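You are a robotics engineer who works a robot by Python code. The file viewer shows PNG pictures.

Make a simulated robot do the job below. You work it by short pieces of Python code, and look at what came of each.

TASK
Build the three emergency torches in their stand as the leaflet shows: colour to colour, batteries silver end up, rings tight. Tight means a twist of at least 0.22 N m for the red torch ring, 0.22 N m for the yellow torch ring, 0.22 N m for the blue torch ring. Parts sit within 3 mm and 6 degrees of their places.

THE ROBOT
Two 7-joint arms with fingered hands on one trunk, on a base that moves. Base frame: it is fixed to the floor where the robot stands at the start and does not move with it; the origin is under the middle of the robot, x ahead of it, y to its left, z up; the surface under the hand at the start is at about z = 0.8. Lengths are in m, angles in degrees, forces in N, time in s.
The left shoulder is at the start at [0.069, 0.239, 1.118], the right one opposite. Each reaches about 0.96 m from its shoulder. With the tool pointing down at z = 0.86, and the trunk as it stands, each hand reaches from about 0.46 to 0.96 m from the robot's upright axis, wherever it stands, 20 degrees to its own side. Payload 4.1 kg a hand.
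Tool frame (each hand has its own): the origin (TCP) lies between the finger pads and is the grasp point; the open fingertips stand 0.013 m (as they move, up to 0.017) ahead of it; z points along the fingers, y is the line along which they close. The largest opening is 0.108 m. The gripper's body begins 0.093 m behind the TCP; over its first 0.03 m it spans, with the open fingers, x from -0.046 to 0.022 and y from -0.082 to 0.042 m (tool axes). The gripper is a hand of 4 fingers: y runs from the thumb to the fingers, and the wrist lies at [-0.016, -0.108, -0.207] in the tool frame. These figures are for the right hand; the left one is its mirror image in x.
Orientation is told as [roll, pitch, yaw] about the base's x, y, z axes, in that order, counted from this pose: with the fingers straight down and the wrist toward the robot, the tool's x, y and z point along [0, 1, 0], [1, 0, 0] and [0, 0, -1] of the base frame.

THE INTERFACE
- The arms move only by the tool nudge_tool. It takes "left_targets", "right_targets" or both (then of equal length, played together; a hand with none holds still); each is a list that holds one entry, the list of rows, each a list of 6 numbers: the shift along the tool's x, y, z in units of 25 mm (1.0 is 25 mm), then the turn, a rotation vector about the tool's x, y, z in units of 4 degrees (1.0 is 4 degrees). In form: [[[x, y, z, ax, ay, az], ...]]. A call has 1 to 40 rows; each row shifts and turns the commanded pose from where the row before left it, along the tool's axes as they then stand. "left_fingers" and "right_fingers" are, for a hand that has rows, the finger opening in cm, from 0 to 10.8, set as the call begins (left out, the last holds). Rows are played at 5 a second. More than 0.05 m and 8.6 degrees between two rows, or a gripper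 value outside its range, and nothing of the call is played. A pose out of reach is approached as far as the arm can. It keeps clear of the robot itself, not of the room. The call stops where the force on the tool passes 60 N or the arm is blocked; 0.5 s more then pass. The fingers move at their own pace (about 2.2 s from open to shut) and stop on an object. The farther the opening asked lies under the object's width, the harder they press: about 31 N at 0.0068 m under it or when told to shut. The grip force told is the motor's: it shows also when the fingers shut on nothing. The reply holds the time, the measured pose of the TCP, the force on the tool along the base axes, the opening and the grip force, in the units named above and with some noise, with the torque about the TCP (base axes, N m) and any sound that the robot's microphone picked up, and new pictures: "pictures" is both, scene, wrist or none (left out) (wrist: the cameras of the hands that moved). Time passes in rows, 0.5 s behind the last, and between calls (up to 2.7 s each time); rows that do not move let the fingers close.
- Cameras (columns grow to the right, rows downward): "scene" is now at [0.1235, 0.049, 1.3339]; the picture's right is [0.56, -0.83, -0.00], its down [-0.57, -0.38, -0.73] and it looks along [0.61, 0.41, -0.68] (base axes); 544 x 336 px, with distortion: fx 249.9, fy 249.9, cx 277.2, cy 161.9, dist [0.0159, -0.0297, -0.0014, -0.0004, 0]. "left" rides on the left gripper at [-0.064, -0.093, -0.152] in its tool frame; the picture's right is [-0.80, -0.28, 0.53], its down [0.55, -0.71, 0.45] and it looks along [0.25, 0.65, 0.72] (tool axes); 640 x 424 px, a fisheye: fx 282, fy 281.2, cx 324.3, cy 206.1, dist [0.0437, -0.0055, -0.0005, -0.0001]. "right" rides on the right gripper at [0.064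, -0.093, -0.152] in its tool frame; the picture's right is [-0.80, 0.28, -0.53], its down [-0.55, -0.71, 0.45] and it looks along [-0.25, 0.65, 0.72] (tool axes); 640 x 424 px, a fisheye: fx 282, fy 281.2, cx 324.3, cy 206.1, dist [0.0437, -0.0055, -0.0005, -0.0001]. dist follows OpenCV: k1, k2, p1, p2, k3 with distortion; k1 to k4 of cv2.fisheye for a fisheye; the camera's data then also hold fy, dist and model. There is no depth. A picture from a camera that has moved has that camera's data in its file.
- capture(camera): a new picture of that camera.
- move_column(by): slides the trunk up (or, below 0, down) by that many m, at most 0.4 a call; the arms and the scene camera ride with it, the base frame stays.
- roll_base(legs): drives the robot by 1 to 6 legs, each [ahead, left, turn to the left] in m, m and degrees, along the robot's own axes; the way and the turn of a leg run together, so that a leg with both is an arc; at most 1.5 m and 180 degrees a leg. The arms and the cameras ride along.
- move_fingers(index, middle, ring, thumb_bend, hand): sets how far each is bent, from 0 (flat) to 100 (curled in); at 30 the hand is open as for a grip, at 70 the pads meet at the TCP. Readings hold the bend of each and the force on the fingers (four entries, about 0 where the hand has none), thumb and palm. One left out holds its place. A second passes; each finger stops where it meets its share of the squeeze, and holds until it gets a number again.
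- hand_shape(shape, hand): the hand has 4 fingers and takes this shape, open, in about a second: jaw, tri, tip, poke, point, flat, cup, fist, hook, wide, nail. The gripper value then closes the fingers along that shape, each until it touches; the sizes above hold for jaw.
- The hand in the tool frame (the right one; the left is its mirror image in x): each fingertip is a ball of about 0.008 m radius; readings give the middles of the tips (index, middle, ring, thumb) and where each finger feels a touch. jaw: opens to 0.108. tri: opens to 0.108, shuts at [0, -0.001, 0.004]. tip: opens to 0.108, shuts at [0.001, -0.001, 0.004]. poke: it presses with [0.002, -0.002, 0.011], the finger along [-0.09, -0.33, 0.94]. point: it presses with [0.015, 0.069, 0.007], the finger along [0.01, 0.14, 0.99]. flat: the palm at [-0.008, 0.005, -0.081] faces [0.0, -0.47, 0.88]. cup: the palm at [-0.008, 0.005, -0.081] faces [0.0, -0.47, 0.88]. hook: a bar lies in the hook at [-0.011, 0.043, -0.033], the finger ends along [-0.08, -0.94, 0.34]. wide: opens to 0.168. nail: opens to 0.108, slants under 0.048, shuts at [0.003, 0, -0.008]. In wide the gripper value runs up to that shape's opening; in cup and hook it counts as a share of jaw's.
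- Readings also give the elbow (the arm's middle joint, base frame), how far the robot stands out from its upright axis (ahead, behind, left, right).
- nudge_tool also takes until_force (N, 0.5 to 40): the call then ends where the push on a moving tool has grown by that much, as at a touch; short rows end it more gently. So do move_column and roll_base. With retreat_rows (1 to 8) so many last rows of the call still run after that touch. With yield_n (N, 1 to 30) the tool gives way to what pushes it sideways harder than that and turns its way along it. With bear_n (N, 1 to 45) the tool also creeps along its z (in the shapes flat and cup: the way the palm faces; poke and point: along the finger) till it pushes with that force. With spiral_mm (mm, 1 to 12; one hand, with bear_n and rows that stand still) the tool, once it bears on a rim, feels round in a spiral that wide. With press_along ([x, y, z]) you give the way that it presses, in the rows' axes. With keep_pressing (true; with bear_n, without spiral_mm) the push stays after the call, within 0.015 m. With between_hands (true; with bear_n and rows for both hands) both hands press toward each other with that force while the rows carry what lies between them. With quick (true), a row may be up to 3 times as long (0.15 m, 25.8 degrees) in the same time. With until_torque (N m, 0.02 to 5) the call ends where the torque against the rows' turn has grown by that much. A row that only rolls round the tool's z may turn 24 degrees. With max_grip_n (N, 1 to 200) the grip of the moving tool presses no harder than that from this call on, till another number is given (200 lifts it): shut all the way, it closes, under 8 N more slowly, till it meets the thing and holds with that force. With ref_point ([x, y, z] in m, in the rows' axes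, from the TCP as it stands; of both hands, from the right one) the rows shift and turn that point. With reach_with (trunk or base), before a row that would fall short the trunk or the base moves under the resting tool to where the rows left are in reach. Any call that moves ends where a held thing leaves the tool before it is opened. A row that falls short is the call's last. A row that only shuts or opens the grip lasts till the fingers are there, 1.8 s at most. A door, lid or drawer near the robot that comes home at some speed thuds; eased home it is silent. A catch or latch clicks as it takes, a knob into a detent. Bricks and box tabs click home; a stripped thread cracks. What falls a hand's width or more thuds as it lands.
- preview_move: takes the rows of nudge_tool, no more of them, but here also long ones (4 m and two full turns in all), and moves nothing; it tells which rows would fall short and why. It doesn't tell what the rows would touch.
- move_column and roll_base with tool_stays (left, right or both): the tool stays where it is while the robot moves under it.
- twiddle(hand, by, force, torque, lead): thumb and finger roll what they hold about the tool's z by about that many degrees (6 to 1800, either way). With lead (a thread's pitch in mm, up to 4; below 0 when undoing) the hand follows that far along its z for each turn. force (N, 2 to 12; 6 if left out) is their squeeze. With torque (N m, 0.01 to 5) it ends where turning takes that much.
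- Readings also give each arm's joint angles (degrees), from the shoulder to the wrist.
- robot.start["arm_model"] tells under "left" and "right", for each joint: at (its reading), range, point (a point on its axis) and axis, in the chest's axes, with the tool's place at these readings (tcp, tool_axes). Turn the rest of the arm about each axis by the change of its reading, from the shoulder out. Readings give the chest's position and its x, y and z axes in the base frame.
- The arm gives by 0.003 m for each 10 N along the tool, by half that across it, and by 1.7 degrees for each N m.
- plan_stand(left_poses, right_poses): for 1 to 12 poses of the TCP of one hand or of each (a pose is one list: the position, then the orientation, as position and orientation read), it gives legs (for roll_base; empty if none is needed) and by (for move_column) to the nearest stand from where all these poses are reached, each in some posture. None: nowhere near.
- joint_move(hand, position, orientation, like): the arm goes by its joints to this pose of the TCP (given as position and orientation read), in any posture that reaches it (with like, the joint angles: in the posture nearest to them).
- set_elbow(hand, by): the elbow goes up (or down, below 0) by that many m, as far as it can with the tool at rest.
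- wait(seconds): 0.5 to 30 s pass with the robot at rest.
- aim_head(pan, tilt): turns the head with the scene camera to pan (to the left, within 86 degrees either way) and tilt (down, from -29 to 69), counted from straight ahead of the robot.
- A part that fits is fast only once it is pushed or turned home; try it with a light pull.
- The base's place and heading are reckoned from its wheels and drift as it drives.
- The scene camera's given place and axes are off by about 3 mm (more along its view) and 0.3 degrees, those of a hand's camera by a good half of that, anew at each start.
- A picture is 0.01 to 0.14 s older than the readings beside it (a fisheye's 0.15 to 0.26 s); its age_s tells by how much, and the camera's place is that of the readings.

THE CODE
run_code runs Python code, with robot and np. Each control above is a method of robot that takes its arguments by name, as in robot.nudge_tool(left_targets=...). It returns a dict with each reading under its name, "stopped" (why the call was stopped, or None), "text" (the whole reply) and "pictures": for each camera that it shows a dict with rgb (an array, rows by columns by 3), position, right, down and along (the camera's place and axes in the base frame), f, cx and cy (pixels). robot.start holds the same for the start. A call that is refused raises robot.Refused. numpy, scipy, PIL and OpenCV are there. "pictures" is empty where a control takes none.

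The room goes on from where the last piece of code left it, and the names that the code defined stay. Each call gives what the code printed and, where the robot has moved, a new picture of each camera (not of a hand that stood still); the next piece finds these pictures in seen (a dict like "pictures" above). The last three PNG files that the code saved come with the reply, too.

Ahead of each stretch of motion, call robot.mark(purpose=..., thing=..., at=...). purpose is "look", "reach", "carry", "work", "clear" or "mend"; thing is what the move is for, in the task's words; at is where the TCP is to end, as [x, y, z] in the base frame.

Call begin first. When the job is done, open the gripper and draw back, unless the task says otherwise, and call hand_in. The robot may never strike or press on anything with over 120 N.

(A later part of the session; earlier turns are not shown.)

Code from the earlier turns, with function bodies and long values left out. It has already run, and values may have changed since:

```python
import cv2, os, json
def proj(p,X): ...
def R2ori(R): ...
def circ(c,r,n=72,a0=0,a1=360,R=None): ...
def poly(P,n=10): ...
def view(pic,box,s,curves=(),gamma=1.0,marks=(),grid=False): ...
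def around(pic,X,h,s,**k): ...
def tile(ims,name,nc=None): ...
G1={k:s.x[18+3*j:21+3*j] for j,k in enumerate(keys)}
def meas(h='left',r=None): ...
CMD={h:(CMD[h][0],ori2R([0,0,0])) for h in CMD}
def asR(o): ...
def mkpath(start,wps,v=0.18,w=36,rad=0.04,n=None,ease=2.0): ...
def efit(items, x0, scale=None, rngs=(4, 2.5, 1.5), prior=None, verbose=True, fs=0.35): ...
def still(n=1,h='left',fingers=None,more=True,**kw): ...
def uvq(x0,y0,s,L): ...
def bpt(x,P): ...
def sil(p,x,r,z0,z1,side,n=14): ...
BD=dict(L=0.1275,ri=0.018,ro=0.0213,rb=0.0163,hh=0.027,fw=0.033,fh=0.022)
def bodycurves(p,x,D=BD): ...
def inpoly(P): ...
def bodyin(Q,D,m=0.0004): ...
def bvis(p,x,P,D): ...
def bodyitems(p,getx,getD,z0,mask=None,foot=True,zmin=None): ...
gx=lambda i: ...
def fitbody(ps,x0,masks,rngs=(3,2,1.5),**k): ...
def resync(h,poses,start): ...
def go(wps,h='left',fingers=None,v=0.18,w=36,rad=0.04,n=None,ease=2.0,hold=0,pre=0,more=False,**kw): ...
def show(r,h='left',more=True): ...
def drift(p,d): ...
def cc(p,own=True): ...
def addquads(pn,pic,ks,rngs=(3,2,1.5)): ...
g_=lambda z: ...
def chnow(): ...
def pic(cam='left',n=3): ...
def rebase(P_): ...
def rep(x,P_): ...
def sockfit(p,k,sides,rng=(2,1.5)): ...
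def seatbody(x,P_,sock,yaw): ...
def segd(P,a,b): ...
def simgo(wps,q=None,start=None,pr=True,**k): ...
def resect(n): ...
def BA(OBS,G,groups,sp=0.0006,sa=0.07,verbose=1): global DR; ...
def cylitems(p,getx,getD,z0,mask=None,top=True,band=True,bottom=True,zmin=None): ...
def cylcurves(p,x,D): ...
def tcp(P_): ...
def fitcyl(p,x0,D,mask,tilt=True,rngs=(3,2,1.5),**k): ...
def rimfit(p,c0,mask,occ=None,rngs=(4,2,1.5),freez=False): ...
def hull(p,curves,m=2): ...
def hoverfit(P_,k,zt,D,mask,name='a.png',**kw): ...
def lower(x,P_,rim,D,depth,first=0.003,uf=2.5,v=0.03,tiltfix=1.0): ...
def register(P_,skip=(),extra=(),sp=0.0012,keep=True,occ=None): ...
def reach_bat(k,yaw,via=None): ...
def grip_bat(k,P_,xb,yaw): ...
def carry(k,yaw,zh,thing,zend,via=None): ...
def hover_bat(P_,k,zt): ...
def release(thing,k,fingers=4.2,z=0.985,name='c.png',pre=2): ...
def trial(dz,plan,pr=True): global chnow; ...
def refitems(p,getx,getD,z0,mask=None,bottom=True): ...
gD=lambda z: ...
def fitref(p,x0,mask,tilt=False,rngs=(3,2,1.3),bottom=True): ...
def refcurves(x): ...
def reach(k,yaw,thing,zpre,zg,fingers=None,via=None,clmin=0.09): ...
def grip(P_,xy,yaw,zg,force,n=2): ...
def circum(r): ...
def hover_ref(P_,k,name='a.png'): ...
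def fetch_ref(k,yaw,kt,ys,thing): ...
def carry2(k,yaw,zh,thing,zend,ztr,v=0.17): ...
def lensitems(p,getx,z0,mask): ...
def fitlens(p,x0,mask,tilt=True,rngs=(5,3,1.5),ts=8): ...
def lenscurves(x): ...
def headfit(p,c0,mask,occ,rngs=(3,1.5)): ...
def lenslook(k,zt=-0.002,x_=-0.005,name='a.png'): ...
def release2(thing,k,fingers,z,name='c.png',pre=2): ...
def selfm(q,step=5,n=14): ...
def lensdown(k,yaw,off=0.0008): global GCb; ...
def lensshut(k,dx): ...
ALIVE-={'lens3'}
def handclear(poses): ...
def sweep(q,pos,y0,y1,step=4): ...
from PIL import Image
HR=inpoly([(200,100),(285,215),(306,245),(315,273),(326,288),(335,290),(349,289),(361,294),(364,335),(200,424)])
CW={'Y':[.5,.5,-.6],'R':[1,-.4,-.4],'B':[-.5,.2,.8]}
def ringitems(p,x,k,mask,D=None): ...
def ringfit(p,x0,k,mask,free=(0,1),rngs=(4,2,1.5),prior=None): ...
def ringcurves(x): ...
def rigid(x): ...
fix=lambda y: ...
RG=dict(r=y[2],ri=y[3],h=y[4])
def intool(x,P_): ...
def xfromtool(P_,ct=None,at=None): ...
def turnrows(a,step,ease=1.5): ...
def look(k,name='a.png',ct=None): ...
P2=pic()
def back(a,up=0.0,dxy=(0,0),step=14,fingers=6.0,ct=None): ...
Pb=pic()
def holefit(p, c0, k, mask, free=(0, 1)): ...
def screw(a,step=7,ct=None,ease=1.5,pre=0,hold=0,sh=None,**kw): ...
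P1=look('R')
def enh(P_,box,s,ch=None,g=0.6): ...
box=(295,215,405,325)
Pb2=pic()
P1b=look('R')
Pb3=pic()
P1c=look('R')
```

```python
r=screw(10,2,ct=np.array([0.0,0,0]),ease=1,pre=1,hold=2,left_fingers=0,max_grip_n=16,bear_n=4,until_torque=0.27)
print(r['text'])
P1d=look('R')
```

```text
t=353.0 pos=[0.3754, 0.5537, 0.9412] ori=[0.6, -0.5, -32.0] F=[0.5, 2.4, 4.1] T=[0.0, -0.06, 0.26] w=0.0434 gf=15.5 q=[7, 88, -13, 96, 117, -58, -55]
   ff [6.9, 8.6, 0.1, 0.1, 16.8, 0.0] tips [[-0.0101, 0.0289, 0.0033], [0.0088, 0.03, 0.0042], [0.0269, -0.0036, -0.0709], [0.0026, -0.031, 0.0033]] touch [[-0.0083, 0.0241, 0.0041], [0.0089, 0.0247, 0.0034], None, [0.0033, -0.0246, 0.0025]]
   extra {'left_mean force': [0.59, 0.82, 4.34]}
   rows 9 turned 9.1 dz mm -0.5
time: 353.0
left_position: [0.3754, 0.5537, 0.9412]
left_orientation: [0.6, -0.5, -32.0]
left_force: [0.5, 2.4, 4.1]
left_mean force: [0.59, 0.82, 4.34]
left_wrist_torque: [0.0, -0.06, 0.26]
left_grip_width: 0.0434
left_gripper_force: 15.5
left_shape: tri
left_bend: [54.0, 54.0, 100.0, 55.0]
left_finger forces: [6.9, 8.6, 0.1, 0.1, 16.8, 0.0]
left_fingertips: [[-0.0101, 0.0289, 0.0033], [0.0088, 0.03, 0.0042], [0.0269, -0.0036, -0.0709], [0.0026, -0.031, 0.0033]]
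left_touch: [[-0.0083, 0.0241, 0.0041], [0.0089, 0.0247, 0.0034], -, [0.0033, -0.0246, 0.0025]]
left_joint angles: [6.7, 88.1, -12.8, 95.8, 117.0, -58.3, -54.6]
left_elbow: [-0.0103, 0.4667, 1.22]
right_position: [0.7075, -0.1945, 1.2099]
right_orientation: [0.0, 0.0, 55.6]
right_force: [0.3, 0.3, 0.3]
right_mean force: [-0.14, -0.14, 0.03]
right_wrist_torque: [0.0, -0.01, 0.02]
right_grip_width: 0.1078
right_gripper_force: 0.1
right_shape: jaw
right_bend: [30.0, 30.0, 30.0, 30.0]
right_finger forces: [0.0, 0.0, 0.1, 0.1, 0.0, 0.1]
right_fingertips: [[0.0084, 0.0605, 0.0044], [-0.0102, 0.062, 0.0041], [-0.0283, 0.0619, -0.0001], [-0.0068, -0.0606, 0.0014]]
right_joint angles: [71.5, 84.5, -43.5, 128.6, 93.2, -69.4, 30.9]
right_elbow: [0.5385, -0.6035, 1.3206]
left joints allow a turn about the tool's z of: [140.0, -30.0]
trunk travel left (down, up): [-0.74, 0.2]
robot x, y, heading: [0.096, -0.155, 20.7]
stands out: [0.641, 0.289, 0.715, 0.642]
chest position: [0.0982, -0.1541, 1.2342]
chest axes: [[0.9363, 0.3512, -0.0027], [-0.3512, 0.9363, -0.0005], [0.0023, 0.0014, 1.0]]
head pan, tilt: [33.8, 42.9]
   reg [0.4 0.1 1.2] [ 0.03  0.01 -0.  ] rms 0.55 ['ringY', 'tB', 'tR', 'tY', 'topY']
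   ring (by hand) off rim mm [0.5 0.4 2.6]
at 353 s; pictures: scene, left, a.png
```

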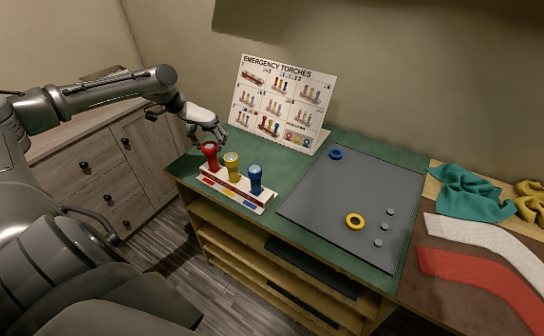

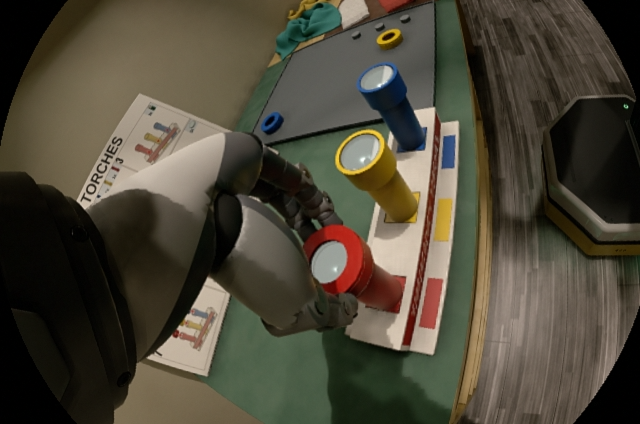

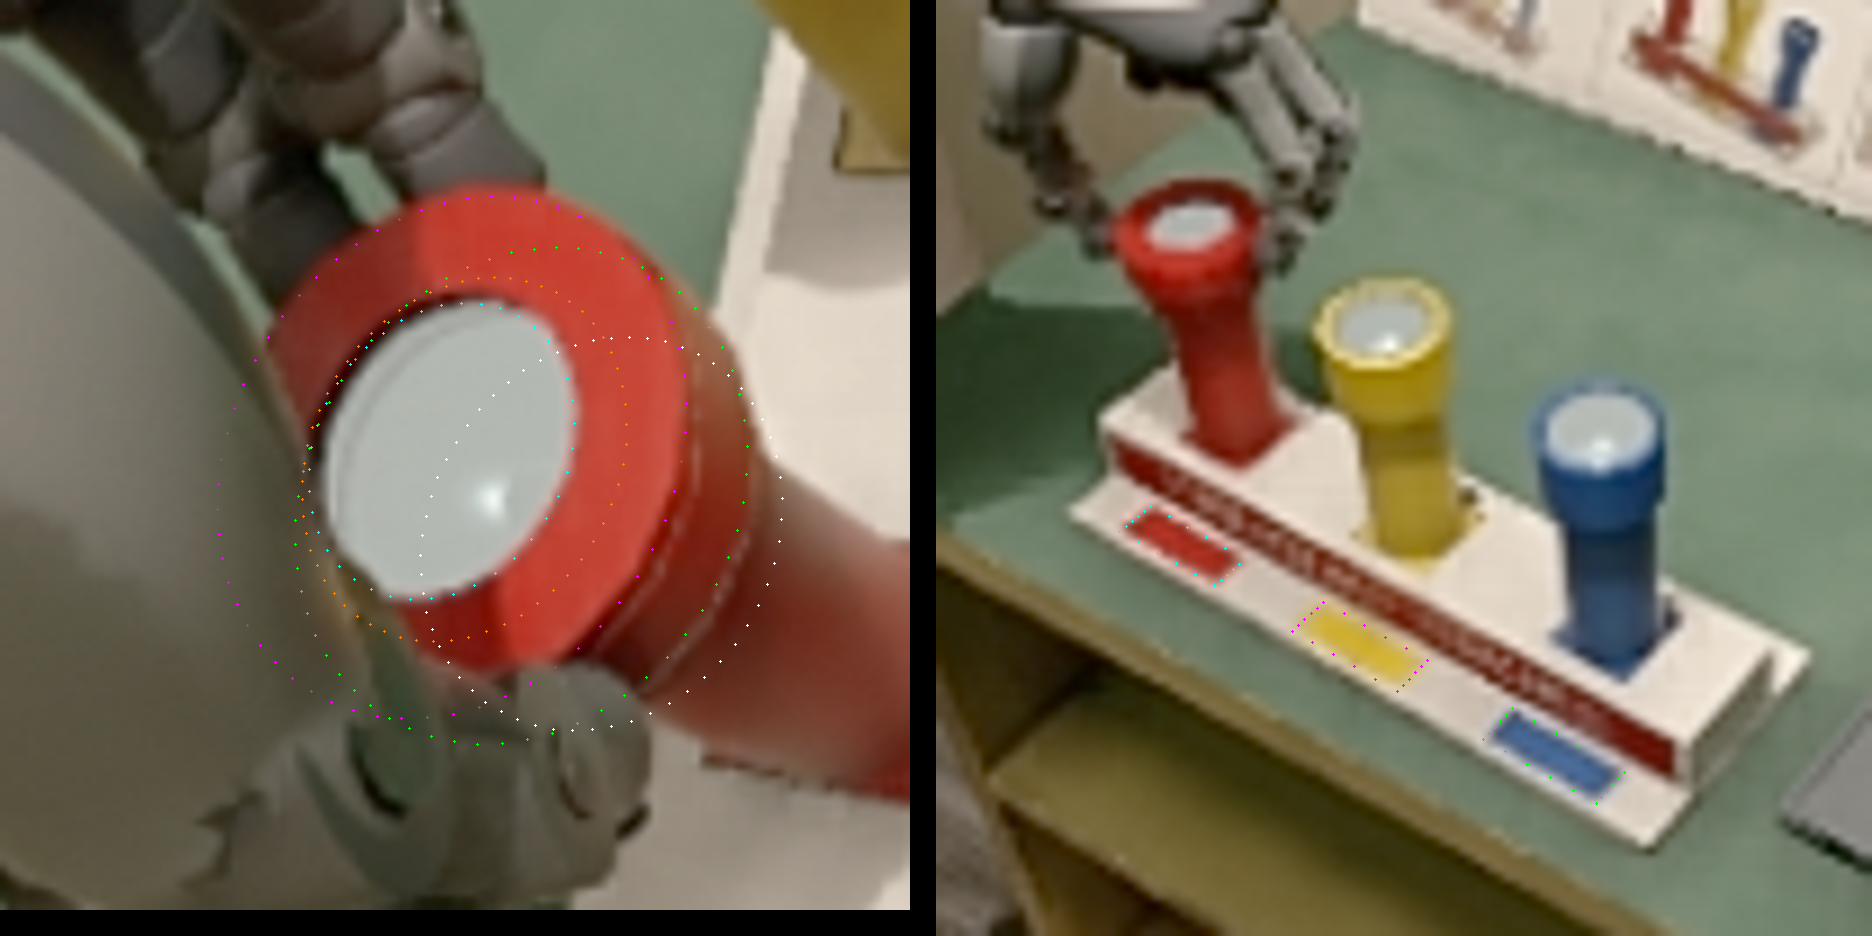

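```python
def tq(n=8):
    T=[]
    for i in range(n):
        r=robot.capture(camera='left')
        if 'left_wrist_torque' in r: T.append(r['left_wrist_torque'])
    T=np.array(T);print('   torque mean',T.mean(0).round(3),'sd',T.std(0).round(3),'t',r.get('time'));return T.mean(0)[2]
tq()
r=screw(5,2,ct=np.array([0.0,0,0]),ease=1,hold=1,until_torque=0.15)
print([l for l in r['text'].split('\n') if not l.startswith(('left','right','chest','stands','head','trunk','robot'))])
tq()
```

```text
code123:6: RuntimeWarning: Mean of empty slice.
  T=np.array(T);print('   torque mean',T.mean(0).round(3),'sd',T.std(0).round(3),'t',r.get('time'));return T.mean(0)[2]
numpy/_core/_methods.py:144: RuntimeWarning: invalid value encountered in scalar divide
  ret = ret.dtype.type(ret / rcount)
numpy/_core/_methods.py:222: RuntimeWarning: Degrees of freedom <= 0 for slice
  ret = _var(a, axis=axis, dtype=dtype, out=out, ddof=ddof,
numpy/_core/_methods.py:180: RuntimeWarning: invalid value encountered in divide
  arrmean = um.true_divide(arrmean, div, out=arrmean,
numpy/_core/_methods.py:214: RuntimeWarning: invalid value encountered in scalar divide
  ret = ret.dtype.type(ret / rcount)
   torque mean nan sd nan t None
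Traceback (most recent call last):
  File "code123", line 7, in <module>
    tq()
    ~~^^
  File "code123", line 6, in tq
    T=np.array(T);print('   torque mean',T.mean(0).round(3),'sd',T.std(0).round(3),'t',r.get('time'));return T.mean(0)[2]
                                                                                                             ~~~~~~~~~^^^
IndexError: invalid index to scalar variable.
at 353 s; pictures: none, as the robot has not moved
```

```python
def other(r): return [l for l in r['text'].split('\n') if not l.startswith(('left','right','chest','stands','head','trunk','robot','time'))]
r=screw(5,2,ct=np.array([0.0,0,0]),ease=1,hold=1,until_torque=0.15)
print(other(r))
P1e=look('R')
```

```text
t=354.5 pos=[0.3754, 0.5537, 0.9413] ori=[0.9, -0.4, -37.4] F=[-0.4, 0.9, 2.8] T=[-0.01, -0.01, 0.33] w=0.0434 gf=15.8 q=[9, 86, -13, 94, 118, -63, -60]
   ff [6.7, 8.5, 0.0, 0.0, 17.2, 0.1] tips [[-0.0101, 0.0289, 0.0033], [0.0102, 0.0299, 0.0041], [0.0269, -0.0036, -0.0709], [0.0026, -0.031, 0.0033]] touch [[-0.0081, 0.0246, 0.0037], [0.0087, 0.0257, 0.0038], None, [0.0025, -0.0244, 0.003]]
   rows 5 turned 5.4 dz mm 0.1
[]
   reg [-0.6  0.1 -0. ] [0.02 0.   0.07] rms 0.45 ['ringY', 'tB', 'tR', 'tY', 'topY']
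   ring (by hand) off rim mm [0.3 0.3 2.9]
at 354 s; pictures: scene, left, a.png
```

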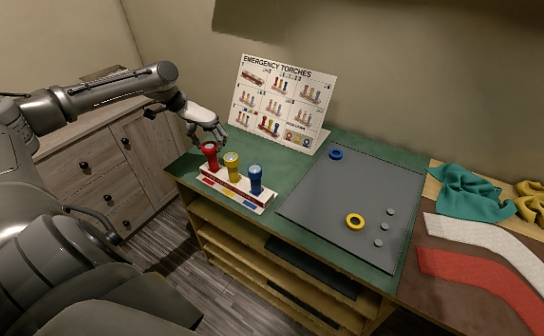

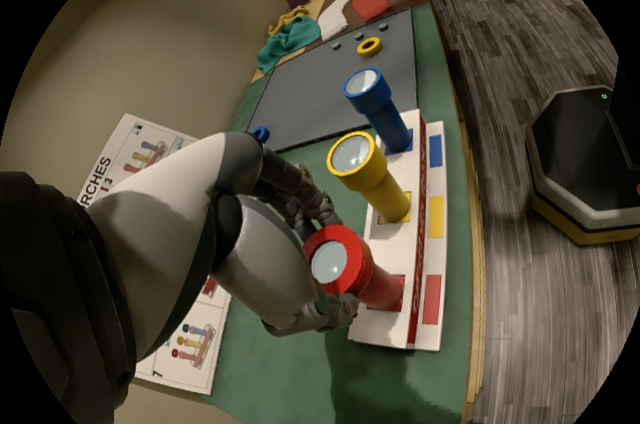

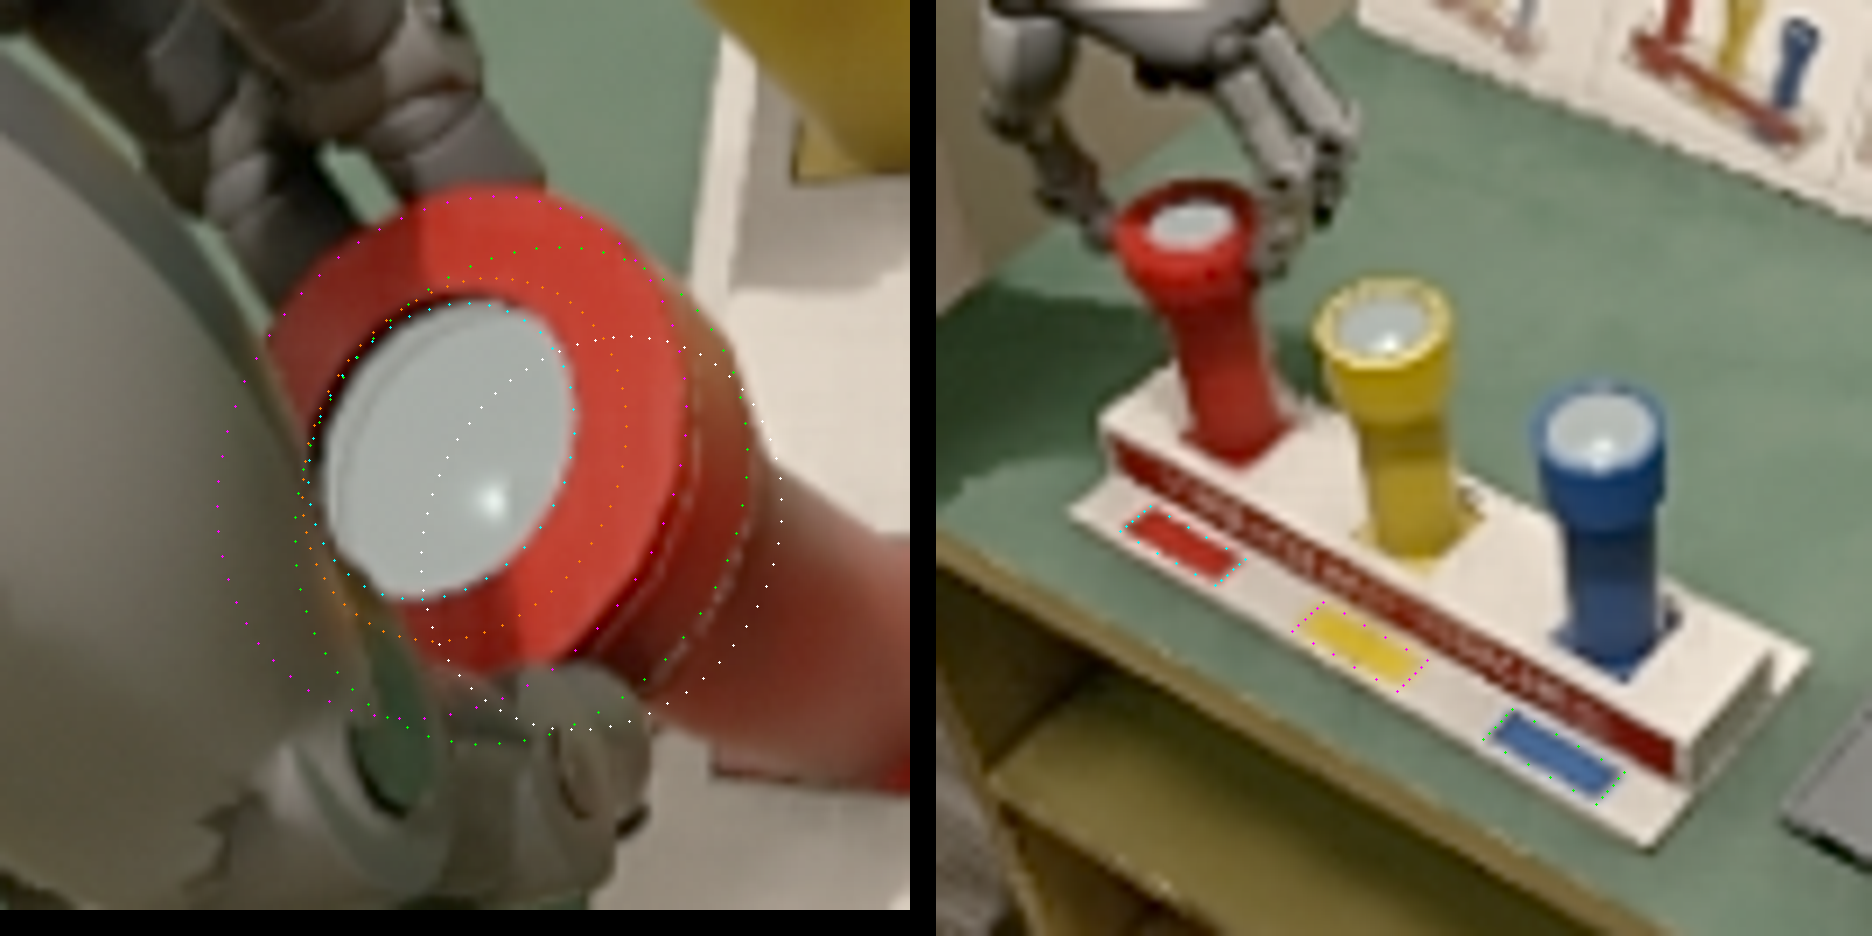

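```python
ALIVE.discard('topR')
GCb=np.array([-0.002,0.0,0])
c0=CMD['left'][0];y0=R2ori(CMD['left'][1])[2]
b=G1['ringY'];yaw=-10;t_=b-asR(yaw)@GCb
via=[([c0[0],c0[1],1.0],y0),([0.54,0.30,0.995],-18)]
wps=via+[([t_[0],t_[1],0.93],yaw),([t_[0],t_[1],0.855],yaw)]
e,Q,cl,ep=simgo(wps+[([t_[0],t_[1],0.8225],yaw)],rad=0.035)
ps=mkpath(CMD['left'],wps,v=0.22,rad=0.035);print(np.array([p_ for p_,_ in ps])[:7].round(4))
# onward: to the yellow torch
s=G1['topY']
for yy in (75,82):
    w2=[([t_[0],t_[1],0.94],yaw),([0.53,0.30,0.995],yy*0.5),([s[0],s[1],0.995],yy),([s[0],s[1],0.95],yy)]
    e2,Q2,cl2,_=simgo(w2,q=Q[-1],start=ep)
    q=Q2[-1]
    for i in range(3):
        y_,q_,EL,rate,j=sweep(q,np.r_[s[:2],0.945],yy,yy-192);y2,q,EL2,rate2,j2=sweep(q_,np.r_[s[:2],0.945],y_,yy);print('   ',y_,q_.round(0),'rate %.1f'%rate,'back',y2,q.round(0),'elbow z',EL[:,2].min().round(2))
```

```text
sim q [ 36.  39. -57. 113.  27. -66.  43.] err 0.0000 margins [ 76.  56.  90.  16.  44.  39. 113.] q2max 91 elbow zmin 1.00 arm axis to torch 0.147
[[0.3754 0.5537 0.9521]
 [0.3774 0.5505 0.9841]
 [0.3979 0.5191 0.9993]
 [0.4215 0.4827 0.9986]
 [0.4451 0.4463 0.9979]
 [0.4686 0.41   0.9972]
 [0.4922 0.3736 0.9965]]
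   sim q [  12.   67.  -21.  130.   31. -104.   96.] err 0.0000 margins [ 78.  62.  90.   8. 127.   7.  76.] q2max 68 elbow zmin 1.00 arm axis to torch 0.148
    -109.0 [  35.   70.  -25.   89.  112. -110. -102.] rate 2.0 back 75.0 [  13.   70.  -24.  130.   32. -102.   98.] elbow z 1.08
    -113.0 [  37.   70.  -28.   89.  113. -111. -105.] rate 2.1 back 75.0 [  14.   72.  -26.  130.   33. -100.  100.] elbow z 1.1
    -113.0 [  38.   71.  -30.   89.  113. -110. -106.] rate 2.3 back 75.0 [ 15.  74. -28. 130.  34. -98. 102.] elbow z 1.11
   sim q [  15.   66.  -23.  129.   31. -109.  102.] err 0.0082 margins [ 81.  62.  90.   9. 127.   2.  70.] q2max 67 elbow zmin 1.00 arm axis to torch 0.148
    -110.0 [  36.   70.  -26.   89.  112. -110. -103.] rate 2.0 back 82.0 [  15.   68.  -25.  129.   32. -107.  104.] elbow z 1.08
    -110.0 [  37.   71.  -28.   89.  113. -109. -103.] rate 2.2 back 82.0 [  16.   70.  -28.  129.   34. -106.  106.] elbow z 1.09
    -110.0 [  38.   72.  -30.   89.  114. -108. -104.] rate 2.3 back 82.0 [  17.   73.  -30.  130.   35. -104.  108.] elbow z 1.11
at 354 s; pictures: none, as the robot has not moved
```

```python
robot.mark(purpose='clear',thing='red torch ring',at=[c0[0],c0[1],0.99])
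r=still(1,fingers=6.6,more=False)
robot.mark(purpose='reach',thing='yellow torch ring',at=[t_[0],t_[1],0.8225])
r=go(wps,v=0.2,rad=0.035,hold=1,ease=2.5)
P_=pic();register(P_,skip=['ringY']);p=cc(P_)
xx=ringfit(p,np.r_[G1['ringY'],0,0],'Y',lambda uv:uv[:,1]<303,(0,1),rngs=(6,3,1.5));c=xx[:3];print(c,(c-G1['ringY'])*1e3,tcp(P_)[0])
S_=pic('scene',4)
tile([around(p,G1['ringY'],55,8,curves=ringcurves(xx),gamma=0.7),around(cc(S_),G1['sY']+[0,0,0.03],52,9,gamma=0.7)],'a.png')
```

```text
t=356.0 pos=[0.3771, 0.5531, 0.9403] ori=[0.6, -0.4, -37.9] F=[0.0, -0.2, 0.5] T=[-0.02, 0.02, 0.02] w=0.0653 gf=0.0 q=[9, 86, -13, 93, 118, -64, -60]
   extra {'left_mean force': [0.12, 0.09, 0.96]}
t=360.8 pos=[0.618, 0.1342, 0.8534] ori=[0.5, -0.5, -10.3] F=[0.0, -0.8, 0.8] T=[0.0, -0.01, -0.02] w=0.0653 gf=0.1 q=[36, 39, -55, 117, 28, -70, 42]
   rows 19 err mm [-1.47 -2.38 -1.6 ] deg [ 0.4  -0.58 -0.3 ]
   fit n=171 med=0.14 in=0.94
[0.6189 0.1341 0.8254] [-0.2357 -0.4623  0.    ] [0.6164 0.1348 0.8538]
at 361 s; pictures: scene, left, a.png
```

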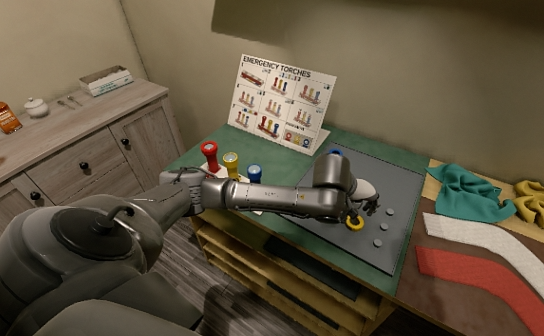

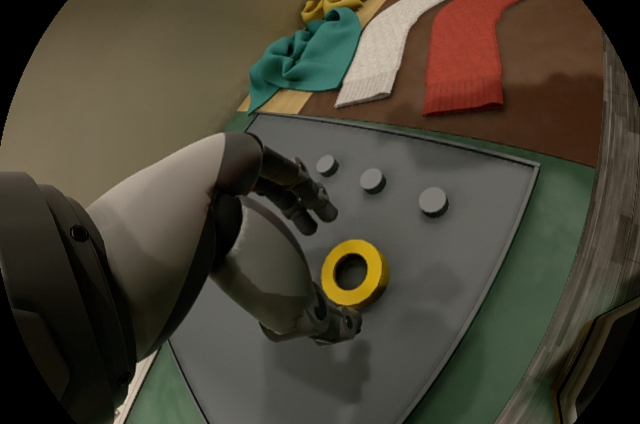

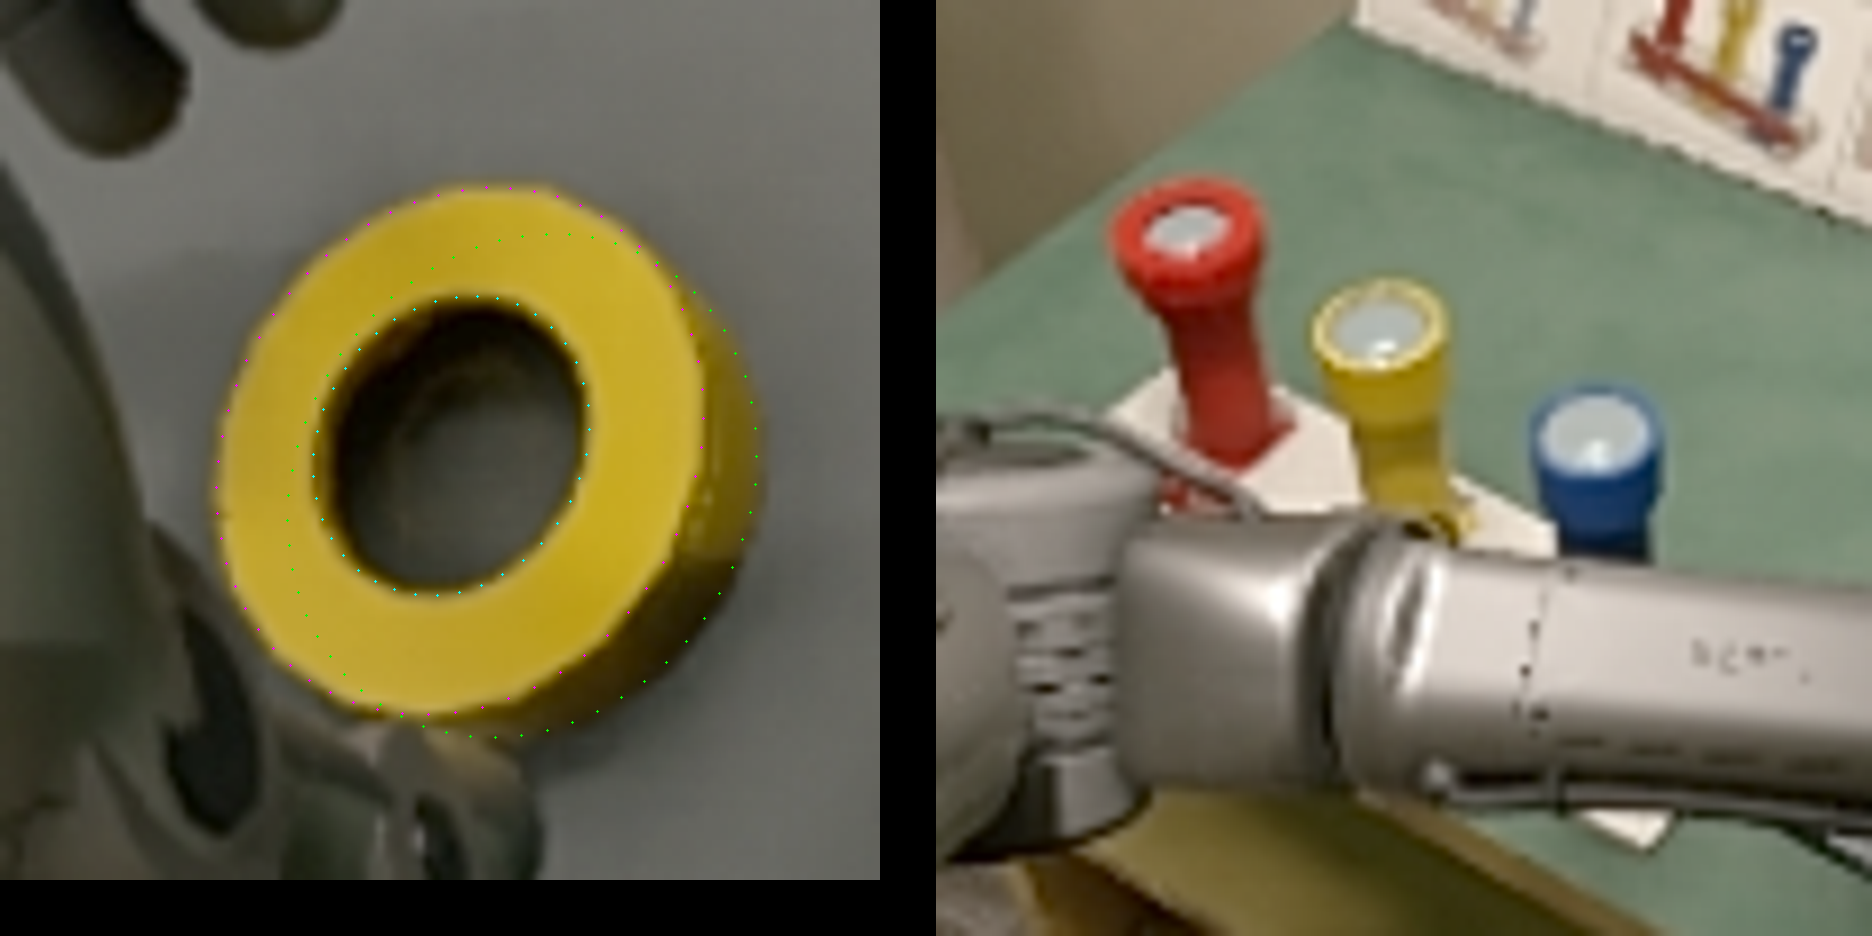

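```python
GCb=np.array([-0.001,0.0,0])
r=grip(P_,c,-10,0.823,15,n=2)
print(circum(r));ALIVE.discard('ringY')
Pg=pic();p=cc(Pg,False)
for free in [(0,1),(0,1,2),(0,1,2,3,4)]:
    xg=ringfit(p,np.r_[c,0,0],'Y',HR,free,rngs=(5,2.5,1.5));print(xg,intool(xg,Pg))
tile([around(p,c,60,8,gamma=0.7,curves=ringcurves(xg))],'a.png')
```

```text
t=362.1 pos=[0.6198, 0.1342, 0.8247] ori=[-0.1, -0.2, -10.3] F=[-0.4, -0.5, -0.6] T=[0.02, 0.03, 0.01] w=0.0653 gf=0.2 q=[34, 38, -56, 113, 26, -67, 41]
   rows 5 err mm [ 0.74 -0.93  1.7 ] deg [-0.13 -0.18 -0.3 ]
t=363.6 pos=[0.6199, 0.1343, 0.8249] ori=[-0.1, -0.2, -10.3] F=[0.0, 0.1, -0.4] T=[-0.02, -0.02, 0.02] w=0.044 gf=14.8 q=[34, 38, -56, 113, 26, -67, 41]
   ff [6.8, 5.6, 0.0, 0.0, 12.3, 0.1] tips [[-0.0097, 0.029, 0.0037], [0.0097, 0.0288, 0.0034], [0.0269, -0.0071, -0.0635], [0.0024, -0.0309, 0.003]] touch [[-0.0088, 0.0238, 0.0038], [0.0075, 0.0234, 0.0039], None, [0.0031, -0.024, 0.0027]]
   extra {'left_mean force': [0.22, 0.2, -0.05]}
(array([-0.0003, -0.0003]), np.float64(0.030745408744187262))
   fit n=122 med=0.11 in=0.96
[0.6174 0.1322 0.8254 0.     0.    ] (array([-1.6, -1.4, -2. ]), array([-1.6, -1.4, 11.3]), array([-0.1,  0.2]))
   fit n=122 med=0.12 in=0.96
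[0.6173 0.1322 0.8256 0.     0.    ] (array([-1.6, -1.5, -2.2]), array([-1.6, -1.5, 11.1]), array([-0.1,  0.2]))
   fit n=122 med=0.12 in=0.96
[ 0.6172  0.1322  0.8257 -0.0007  0.0021] (array([-1.7, -1.5, -2.3]), array([-1.7, -1.6, 11. ]), array([-0. ,  0.3]))
at 364 s; pictures: scene, left, a.png
```

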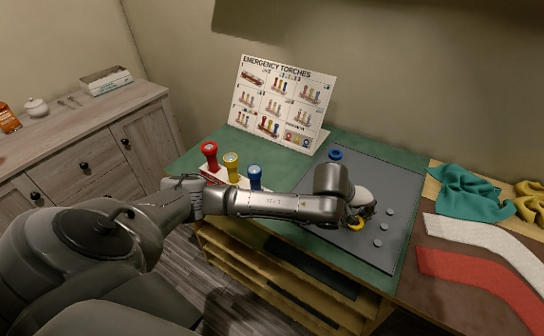

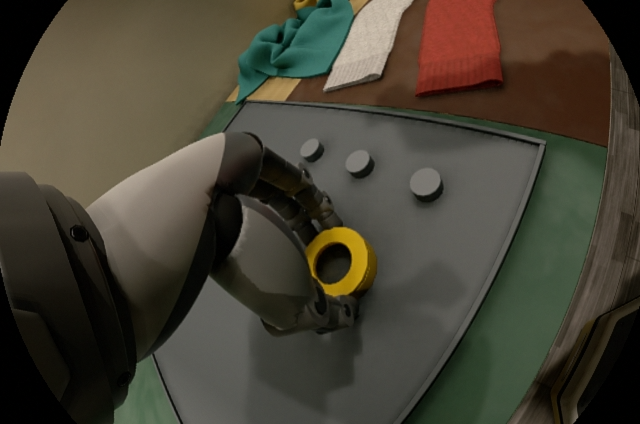

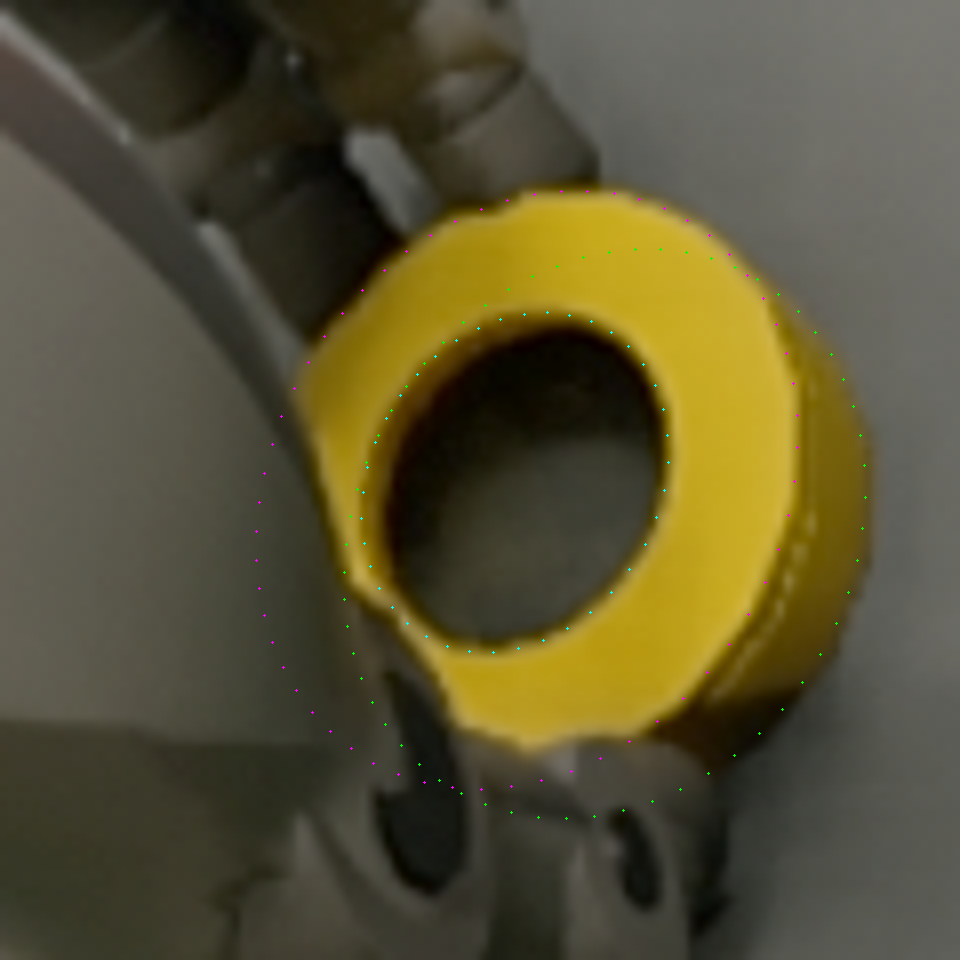

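```python
CT=np.array([-0.0014,-0.001,-0.0018]);AT=np.array([0,0,-1.]);GCb=np.r_[CT[:2],0]
top=s=G1['topY'];c0=CMD['left'][0];yaw=72;t_=s-asR(yaw)@GCb;hb=RG['h']+CT[2]
robot.mark(purpose='carry',thing='yellow torch ring',at=[t_[0],t_[1],s[2]+hb-0.003])
wps=[([c0[0],c0[1],0.94],-10),([0.53,0.30,0.997],yaw*0.5),([t_[0],t_[1],0.997],yaw),([t_[0],t_[1],s[2]+hb+0.012],yaw)]
e,Q,cl,ep=simgo(wps);assert e<0.002 and cl>0.09
r=go(wps,v=0.18,hold=1,more=True)
Ph=pic();x0=xfromtool(Ph);p=cc(Ph,False)
occ=hull(p,ringcurves(x0)[1:],2)
register(Ph,skip=['topY'],occ=occ)
p=cc(Ph);x0=xfromtool(Ph);print('ring off rim',((x0[:3]-top)*1e3).round(1))
allv=lambda uv:np.ones(len(uv),bool)
print('topB',(rimfit(p,G1['topB'],allv)-G1['topB'])*1e3)
SQ=lambda k:poly(np.array([G1['%s%d'%(k,i)] for i in range(4)]),12)
tile([around(p,top,75,6.5,gamma=0.7,curves=ringcurves(x0)+[circ(top,0.0215,60),circ(top-[0,0,BD['hh']],0.0215,60),SQ('sY'),SQ('tY')]),around(p,top,75,6.5,gamma=0.7)],'a.png')
```

```text
sim q [  10.   66.  -16.  131.   31. -104.   90.] err 0.0000 margins [ 76.  61.  92.   8. 128.   6.  82.] q2max 67 elbow zmin 0.99 arm axis to torch 0.150
t=368.8 pos=[0.4072, 0.4702, 0.9673] ori=[-0.4, -0.2, 71.8] F=[-0.7, -0.5, -0.1] T=[-0.04, 0.02, -0.02] w=0.0417 gf=15.1 q=[13, 73, -21, 132, 35, -100, 96]
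   ff [7.5, 7.1, 0.1, 0.0, 14.3, 0.1] tips [[-0.0097, 0.029, 0.0037], [0.0089, 0.0274, 0.0042], [0.027, -0.0054, -0.07], [0.0024, -0.0309, 0.003]] touch [[-0.0092, 0.0241, 0.0036], [0.0084, 0.0234, 0.004], None, [0.003, -0.025, 0.0034]]
   rows 20 err mm [ 1.81 -0.03  0.31] deg [ 0.07 -0.44 -0.2 ]
   reg [-0.5  0.2 -0.4] [0.03 0.03 0.03] rms 1.14 ['tB', 'tY']
ring off rim [-1.5 -0.8 26. ]
   fit n=161 med=0.29 in=0.82
topB [-0.224   0.0562  0.    ]
at 369 s; pictures: scene, left, a.png
```

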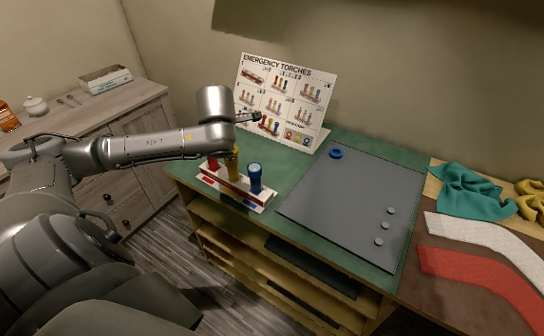

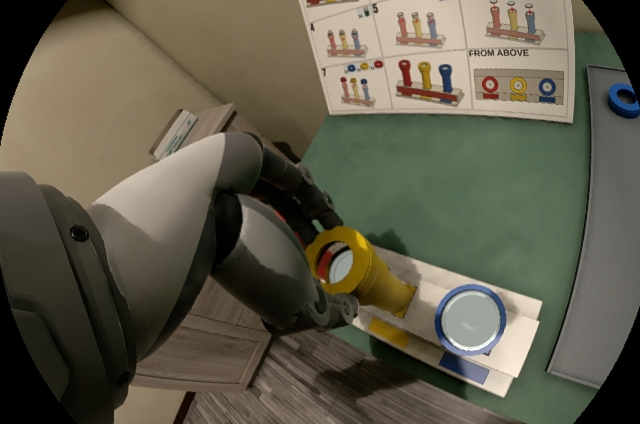

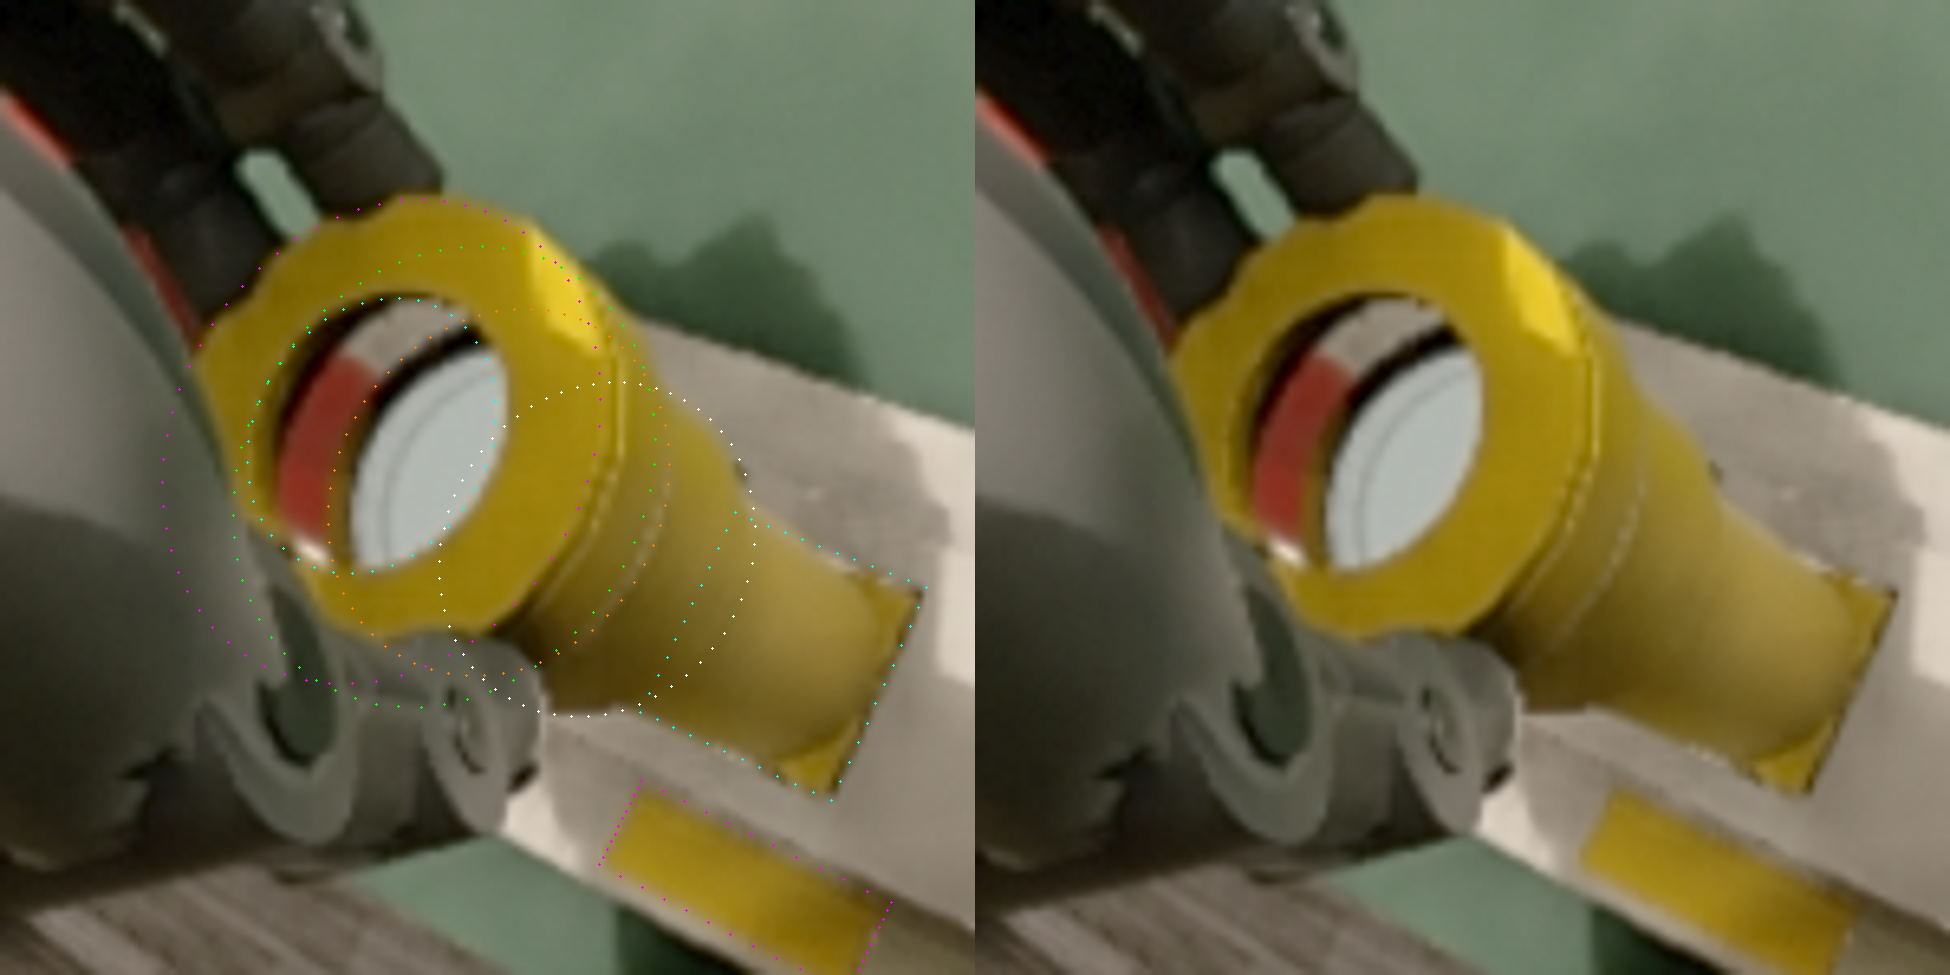

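```python
def ringfit2(p,x0,k,mask,free=(0,1),rngs=(3,2,1.5)):
    x=np.array(x0,float);free=list(free);c=p['position']-x[:3];a=np.degrees(np.arctan2(c[1],c[0]))
    def full(y):
        z=x.copy();z[free]=y;return z
    its=[]
    for fn,o in ((lambda y:bpt(full(y),circ([0,0,0],RG['ri'],60)),dict(cw=CW[k],sign=1)),
                 (lambda y:bpt(full(y),circ([0,0,0],RG['r'],30,a+90,a+150)),dict(cw=CW[k],sign=-1)),
                 (lambda y:bpt(full(y),circ([0,0,0],RG['r'],40,a-60,a+60)),dict(sign=-1,wt=0.7))):
        v=mask(proj(p,fn(x[free])));its.append((p,fn,dict(mask=lambda uv,v=v:v,thr=2,inside=lambda y:full(y)[:3],**o)))
    return full(efit(its,x[free],rngs=rngs))
for free in [(0,1),(0,1,2),(0,1,2,3,4)]:
    xr=ringfit2(p,x0,'Y',HR,free);print(((xr[:3]-top)*1e3).round(1),intool(xr,Ph))
xr=ringfit2(p,x0,'Y',HR,(0,1))
occ=hull(p,ringcurves(xr)[1:],1.5);hole=hull(p,[circ(xr[:3]-[0,0,0.003],RG['ri'])],-1.5);hole2=hull(p,[circ(xr[:3],RG['ri'])],-1.5)
vis=lambda uv:occ(uv)|(~hole(uv)&~hole2(uv))
th=headfit(p,top,HR,vis);print('head',((th-top)*1e3).round(1))
tile([around(p,top,60,8,gamma=0.7,curves=ringcurves(xr)+[circ(th,0.0215,60),circ(th-[0,0,BD['hh']],0.0215,60),circ(th,0.018,60)])],'a.png')
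```

```text
fit n=97 med=0.27 in=0.72
[-0.6 -1.2 26. ] (array([-2.3, -1.1, -1.8]), array([-2.3, -1.1, 11.5]), array([-0.,  0.]))
   fit n=93 med=0.29 in=0.78
[-0.6 -0.3 24.8] (array([-2.1, -0.2, -0.6]), array([-2.1, -0.2, 12.7]), array([-0.,  0.]))
   fit n=95 med=0.21 in=0.76
[-0.8  2.2 21.3] (array([-1.1,  2. ,  2.9]), array([-0.7,  2.4, 16.2]), array([-1.8, -1.6]))
   fit n=97 med=0.27 in=0.72
   fit n=59 med=0.21 in=0.85
head [-1.  -0.2  0. ]
at 369 s; pictures: a.png
```

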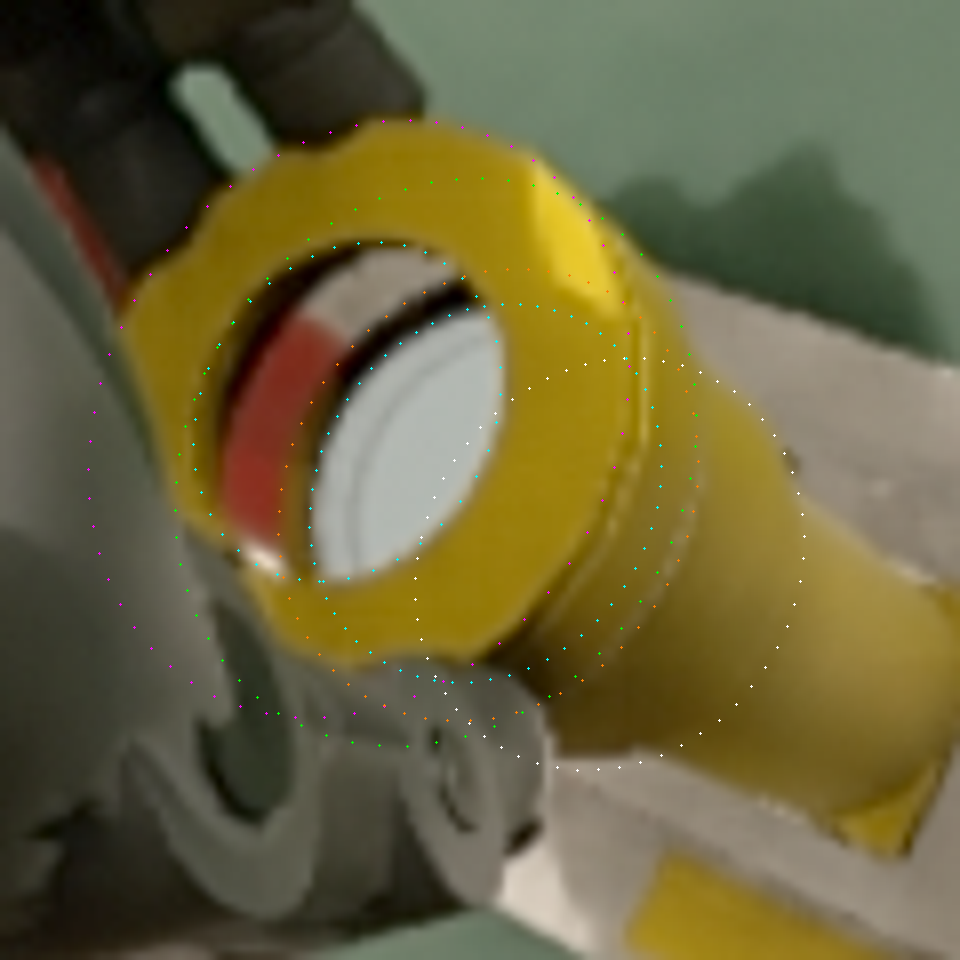

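```python
CT=np.array([-0.0021,-0.0004,-0.001]);GCb=np.r_[CT[:2],0];hb=RG['h']+CT[2]
rebase(Ph);t_=top+[-0.0007,-0.0002,0]-asR(72)@GCb;print(t_-CMD['left'][0])
r=go([([t_[0],t_[1],top[2]+hb+0.003],72),([t_[0],t_[1],top[2]+hb-0.008],72)],rad=0.002,v=0.025,w=8,ease=1,until_force=3,more=True)
print('depth mm',(top[2]+hb-meas()[0][2])*1e3)
P1=look('Y')
```

```text
[-0.0001  0.0002 -0.0242]
t=370.5 pos=[0.4077, 0.471, 0.9516] ori=[0.0, 0.2, 72.1] F=[-0.5, -0.5, 1.3] T=[0.05, -0.03, 0.04] w=0.042 gf=14.7 q=[12, 72, -22, 131, 34, -99, 96]
   STOP stopped in row 5 (left hand): the force on the tool changed by as much as was asked; the commanded pose now lies on the row's line, as far along as the tool got
   ff [7.6, 7.4, 0.0, 0.0, 14.4, 0.0] tips [[-0.0097, 0.029, 0.0037], [0.0089, 0.0274, 0.0042], [0.027, -0.0054, -0.07], [0.0024, -0.0309, 0.003]] touch [[-0.0092, 0.0244, 0.0045], [0.0078, 0.0229, 0.0043], None, [0.003, -0.0259, 0.0025]]
   rows 5 err mm [3.87 1.33 0.  ] deg [-0.19  0.06  0.1 ]
depth mm 4.191251719012357
   reg [-0.7  0.4 -0.3] [0.03 0.04 0.04] rms 1.09 ['tB', 'tY']
   ring (by hand) off rim mm [0.2 0.4 9.1]
at 370 s; pictures: scene, left, a.png
```

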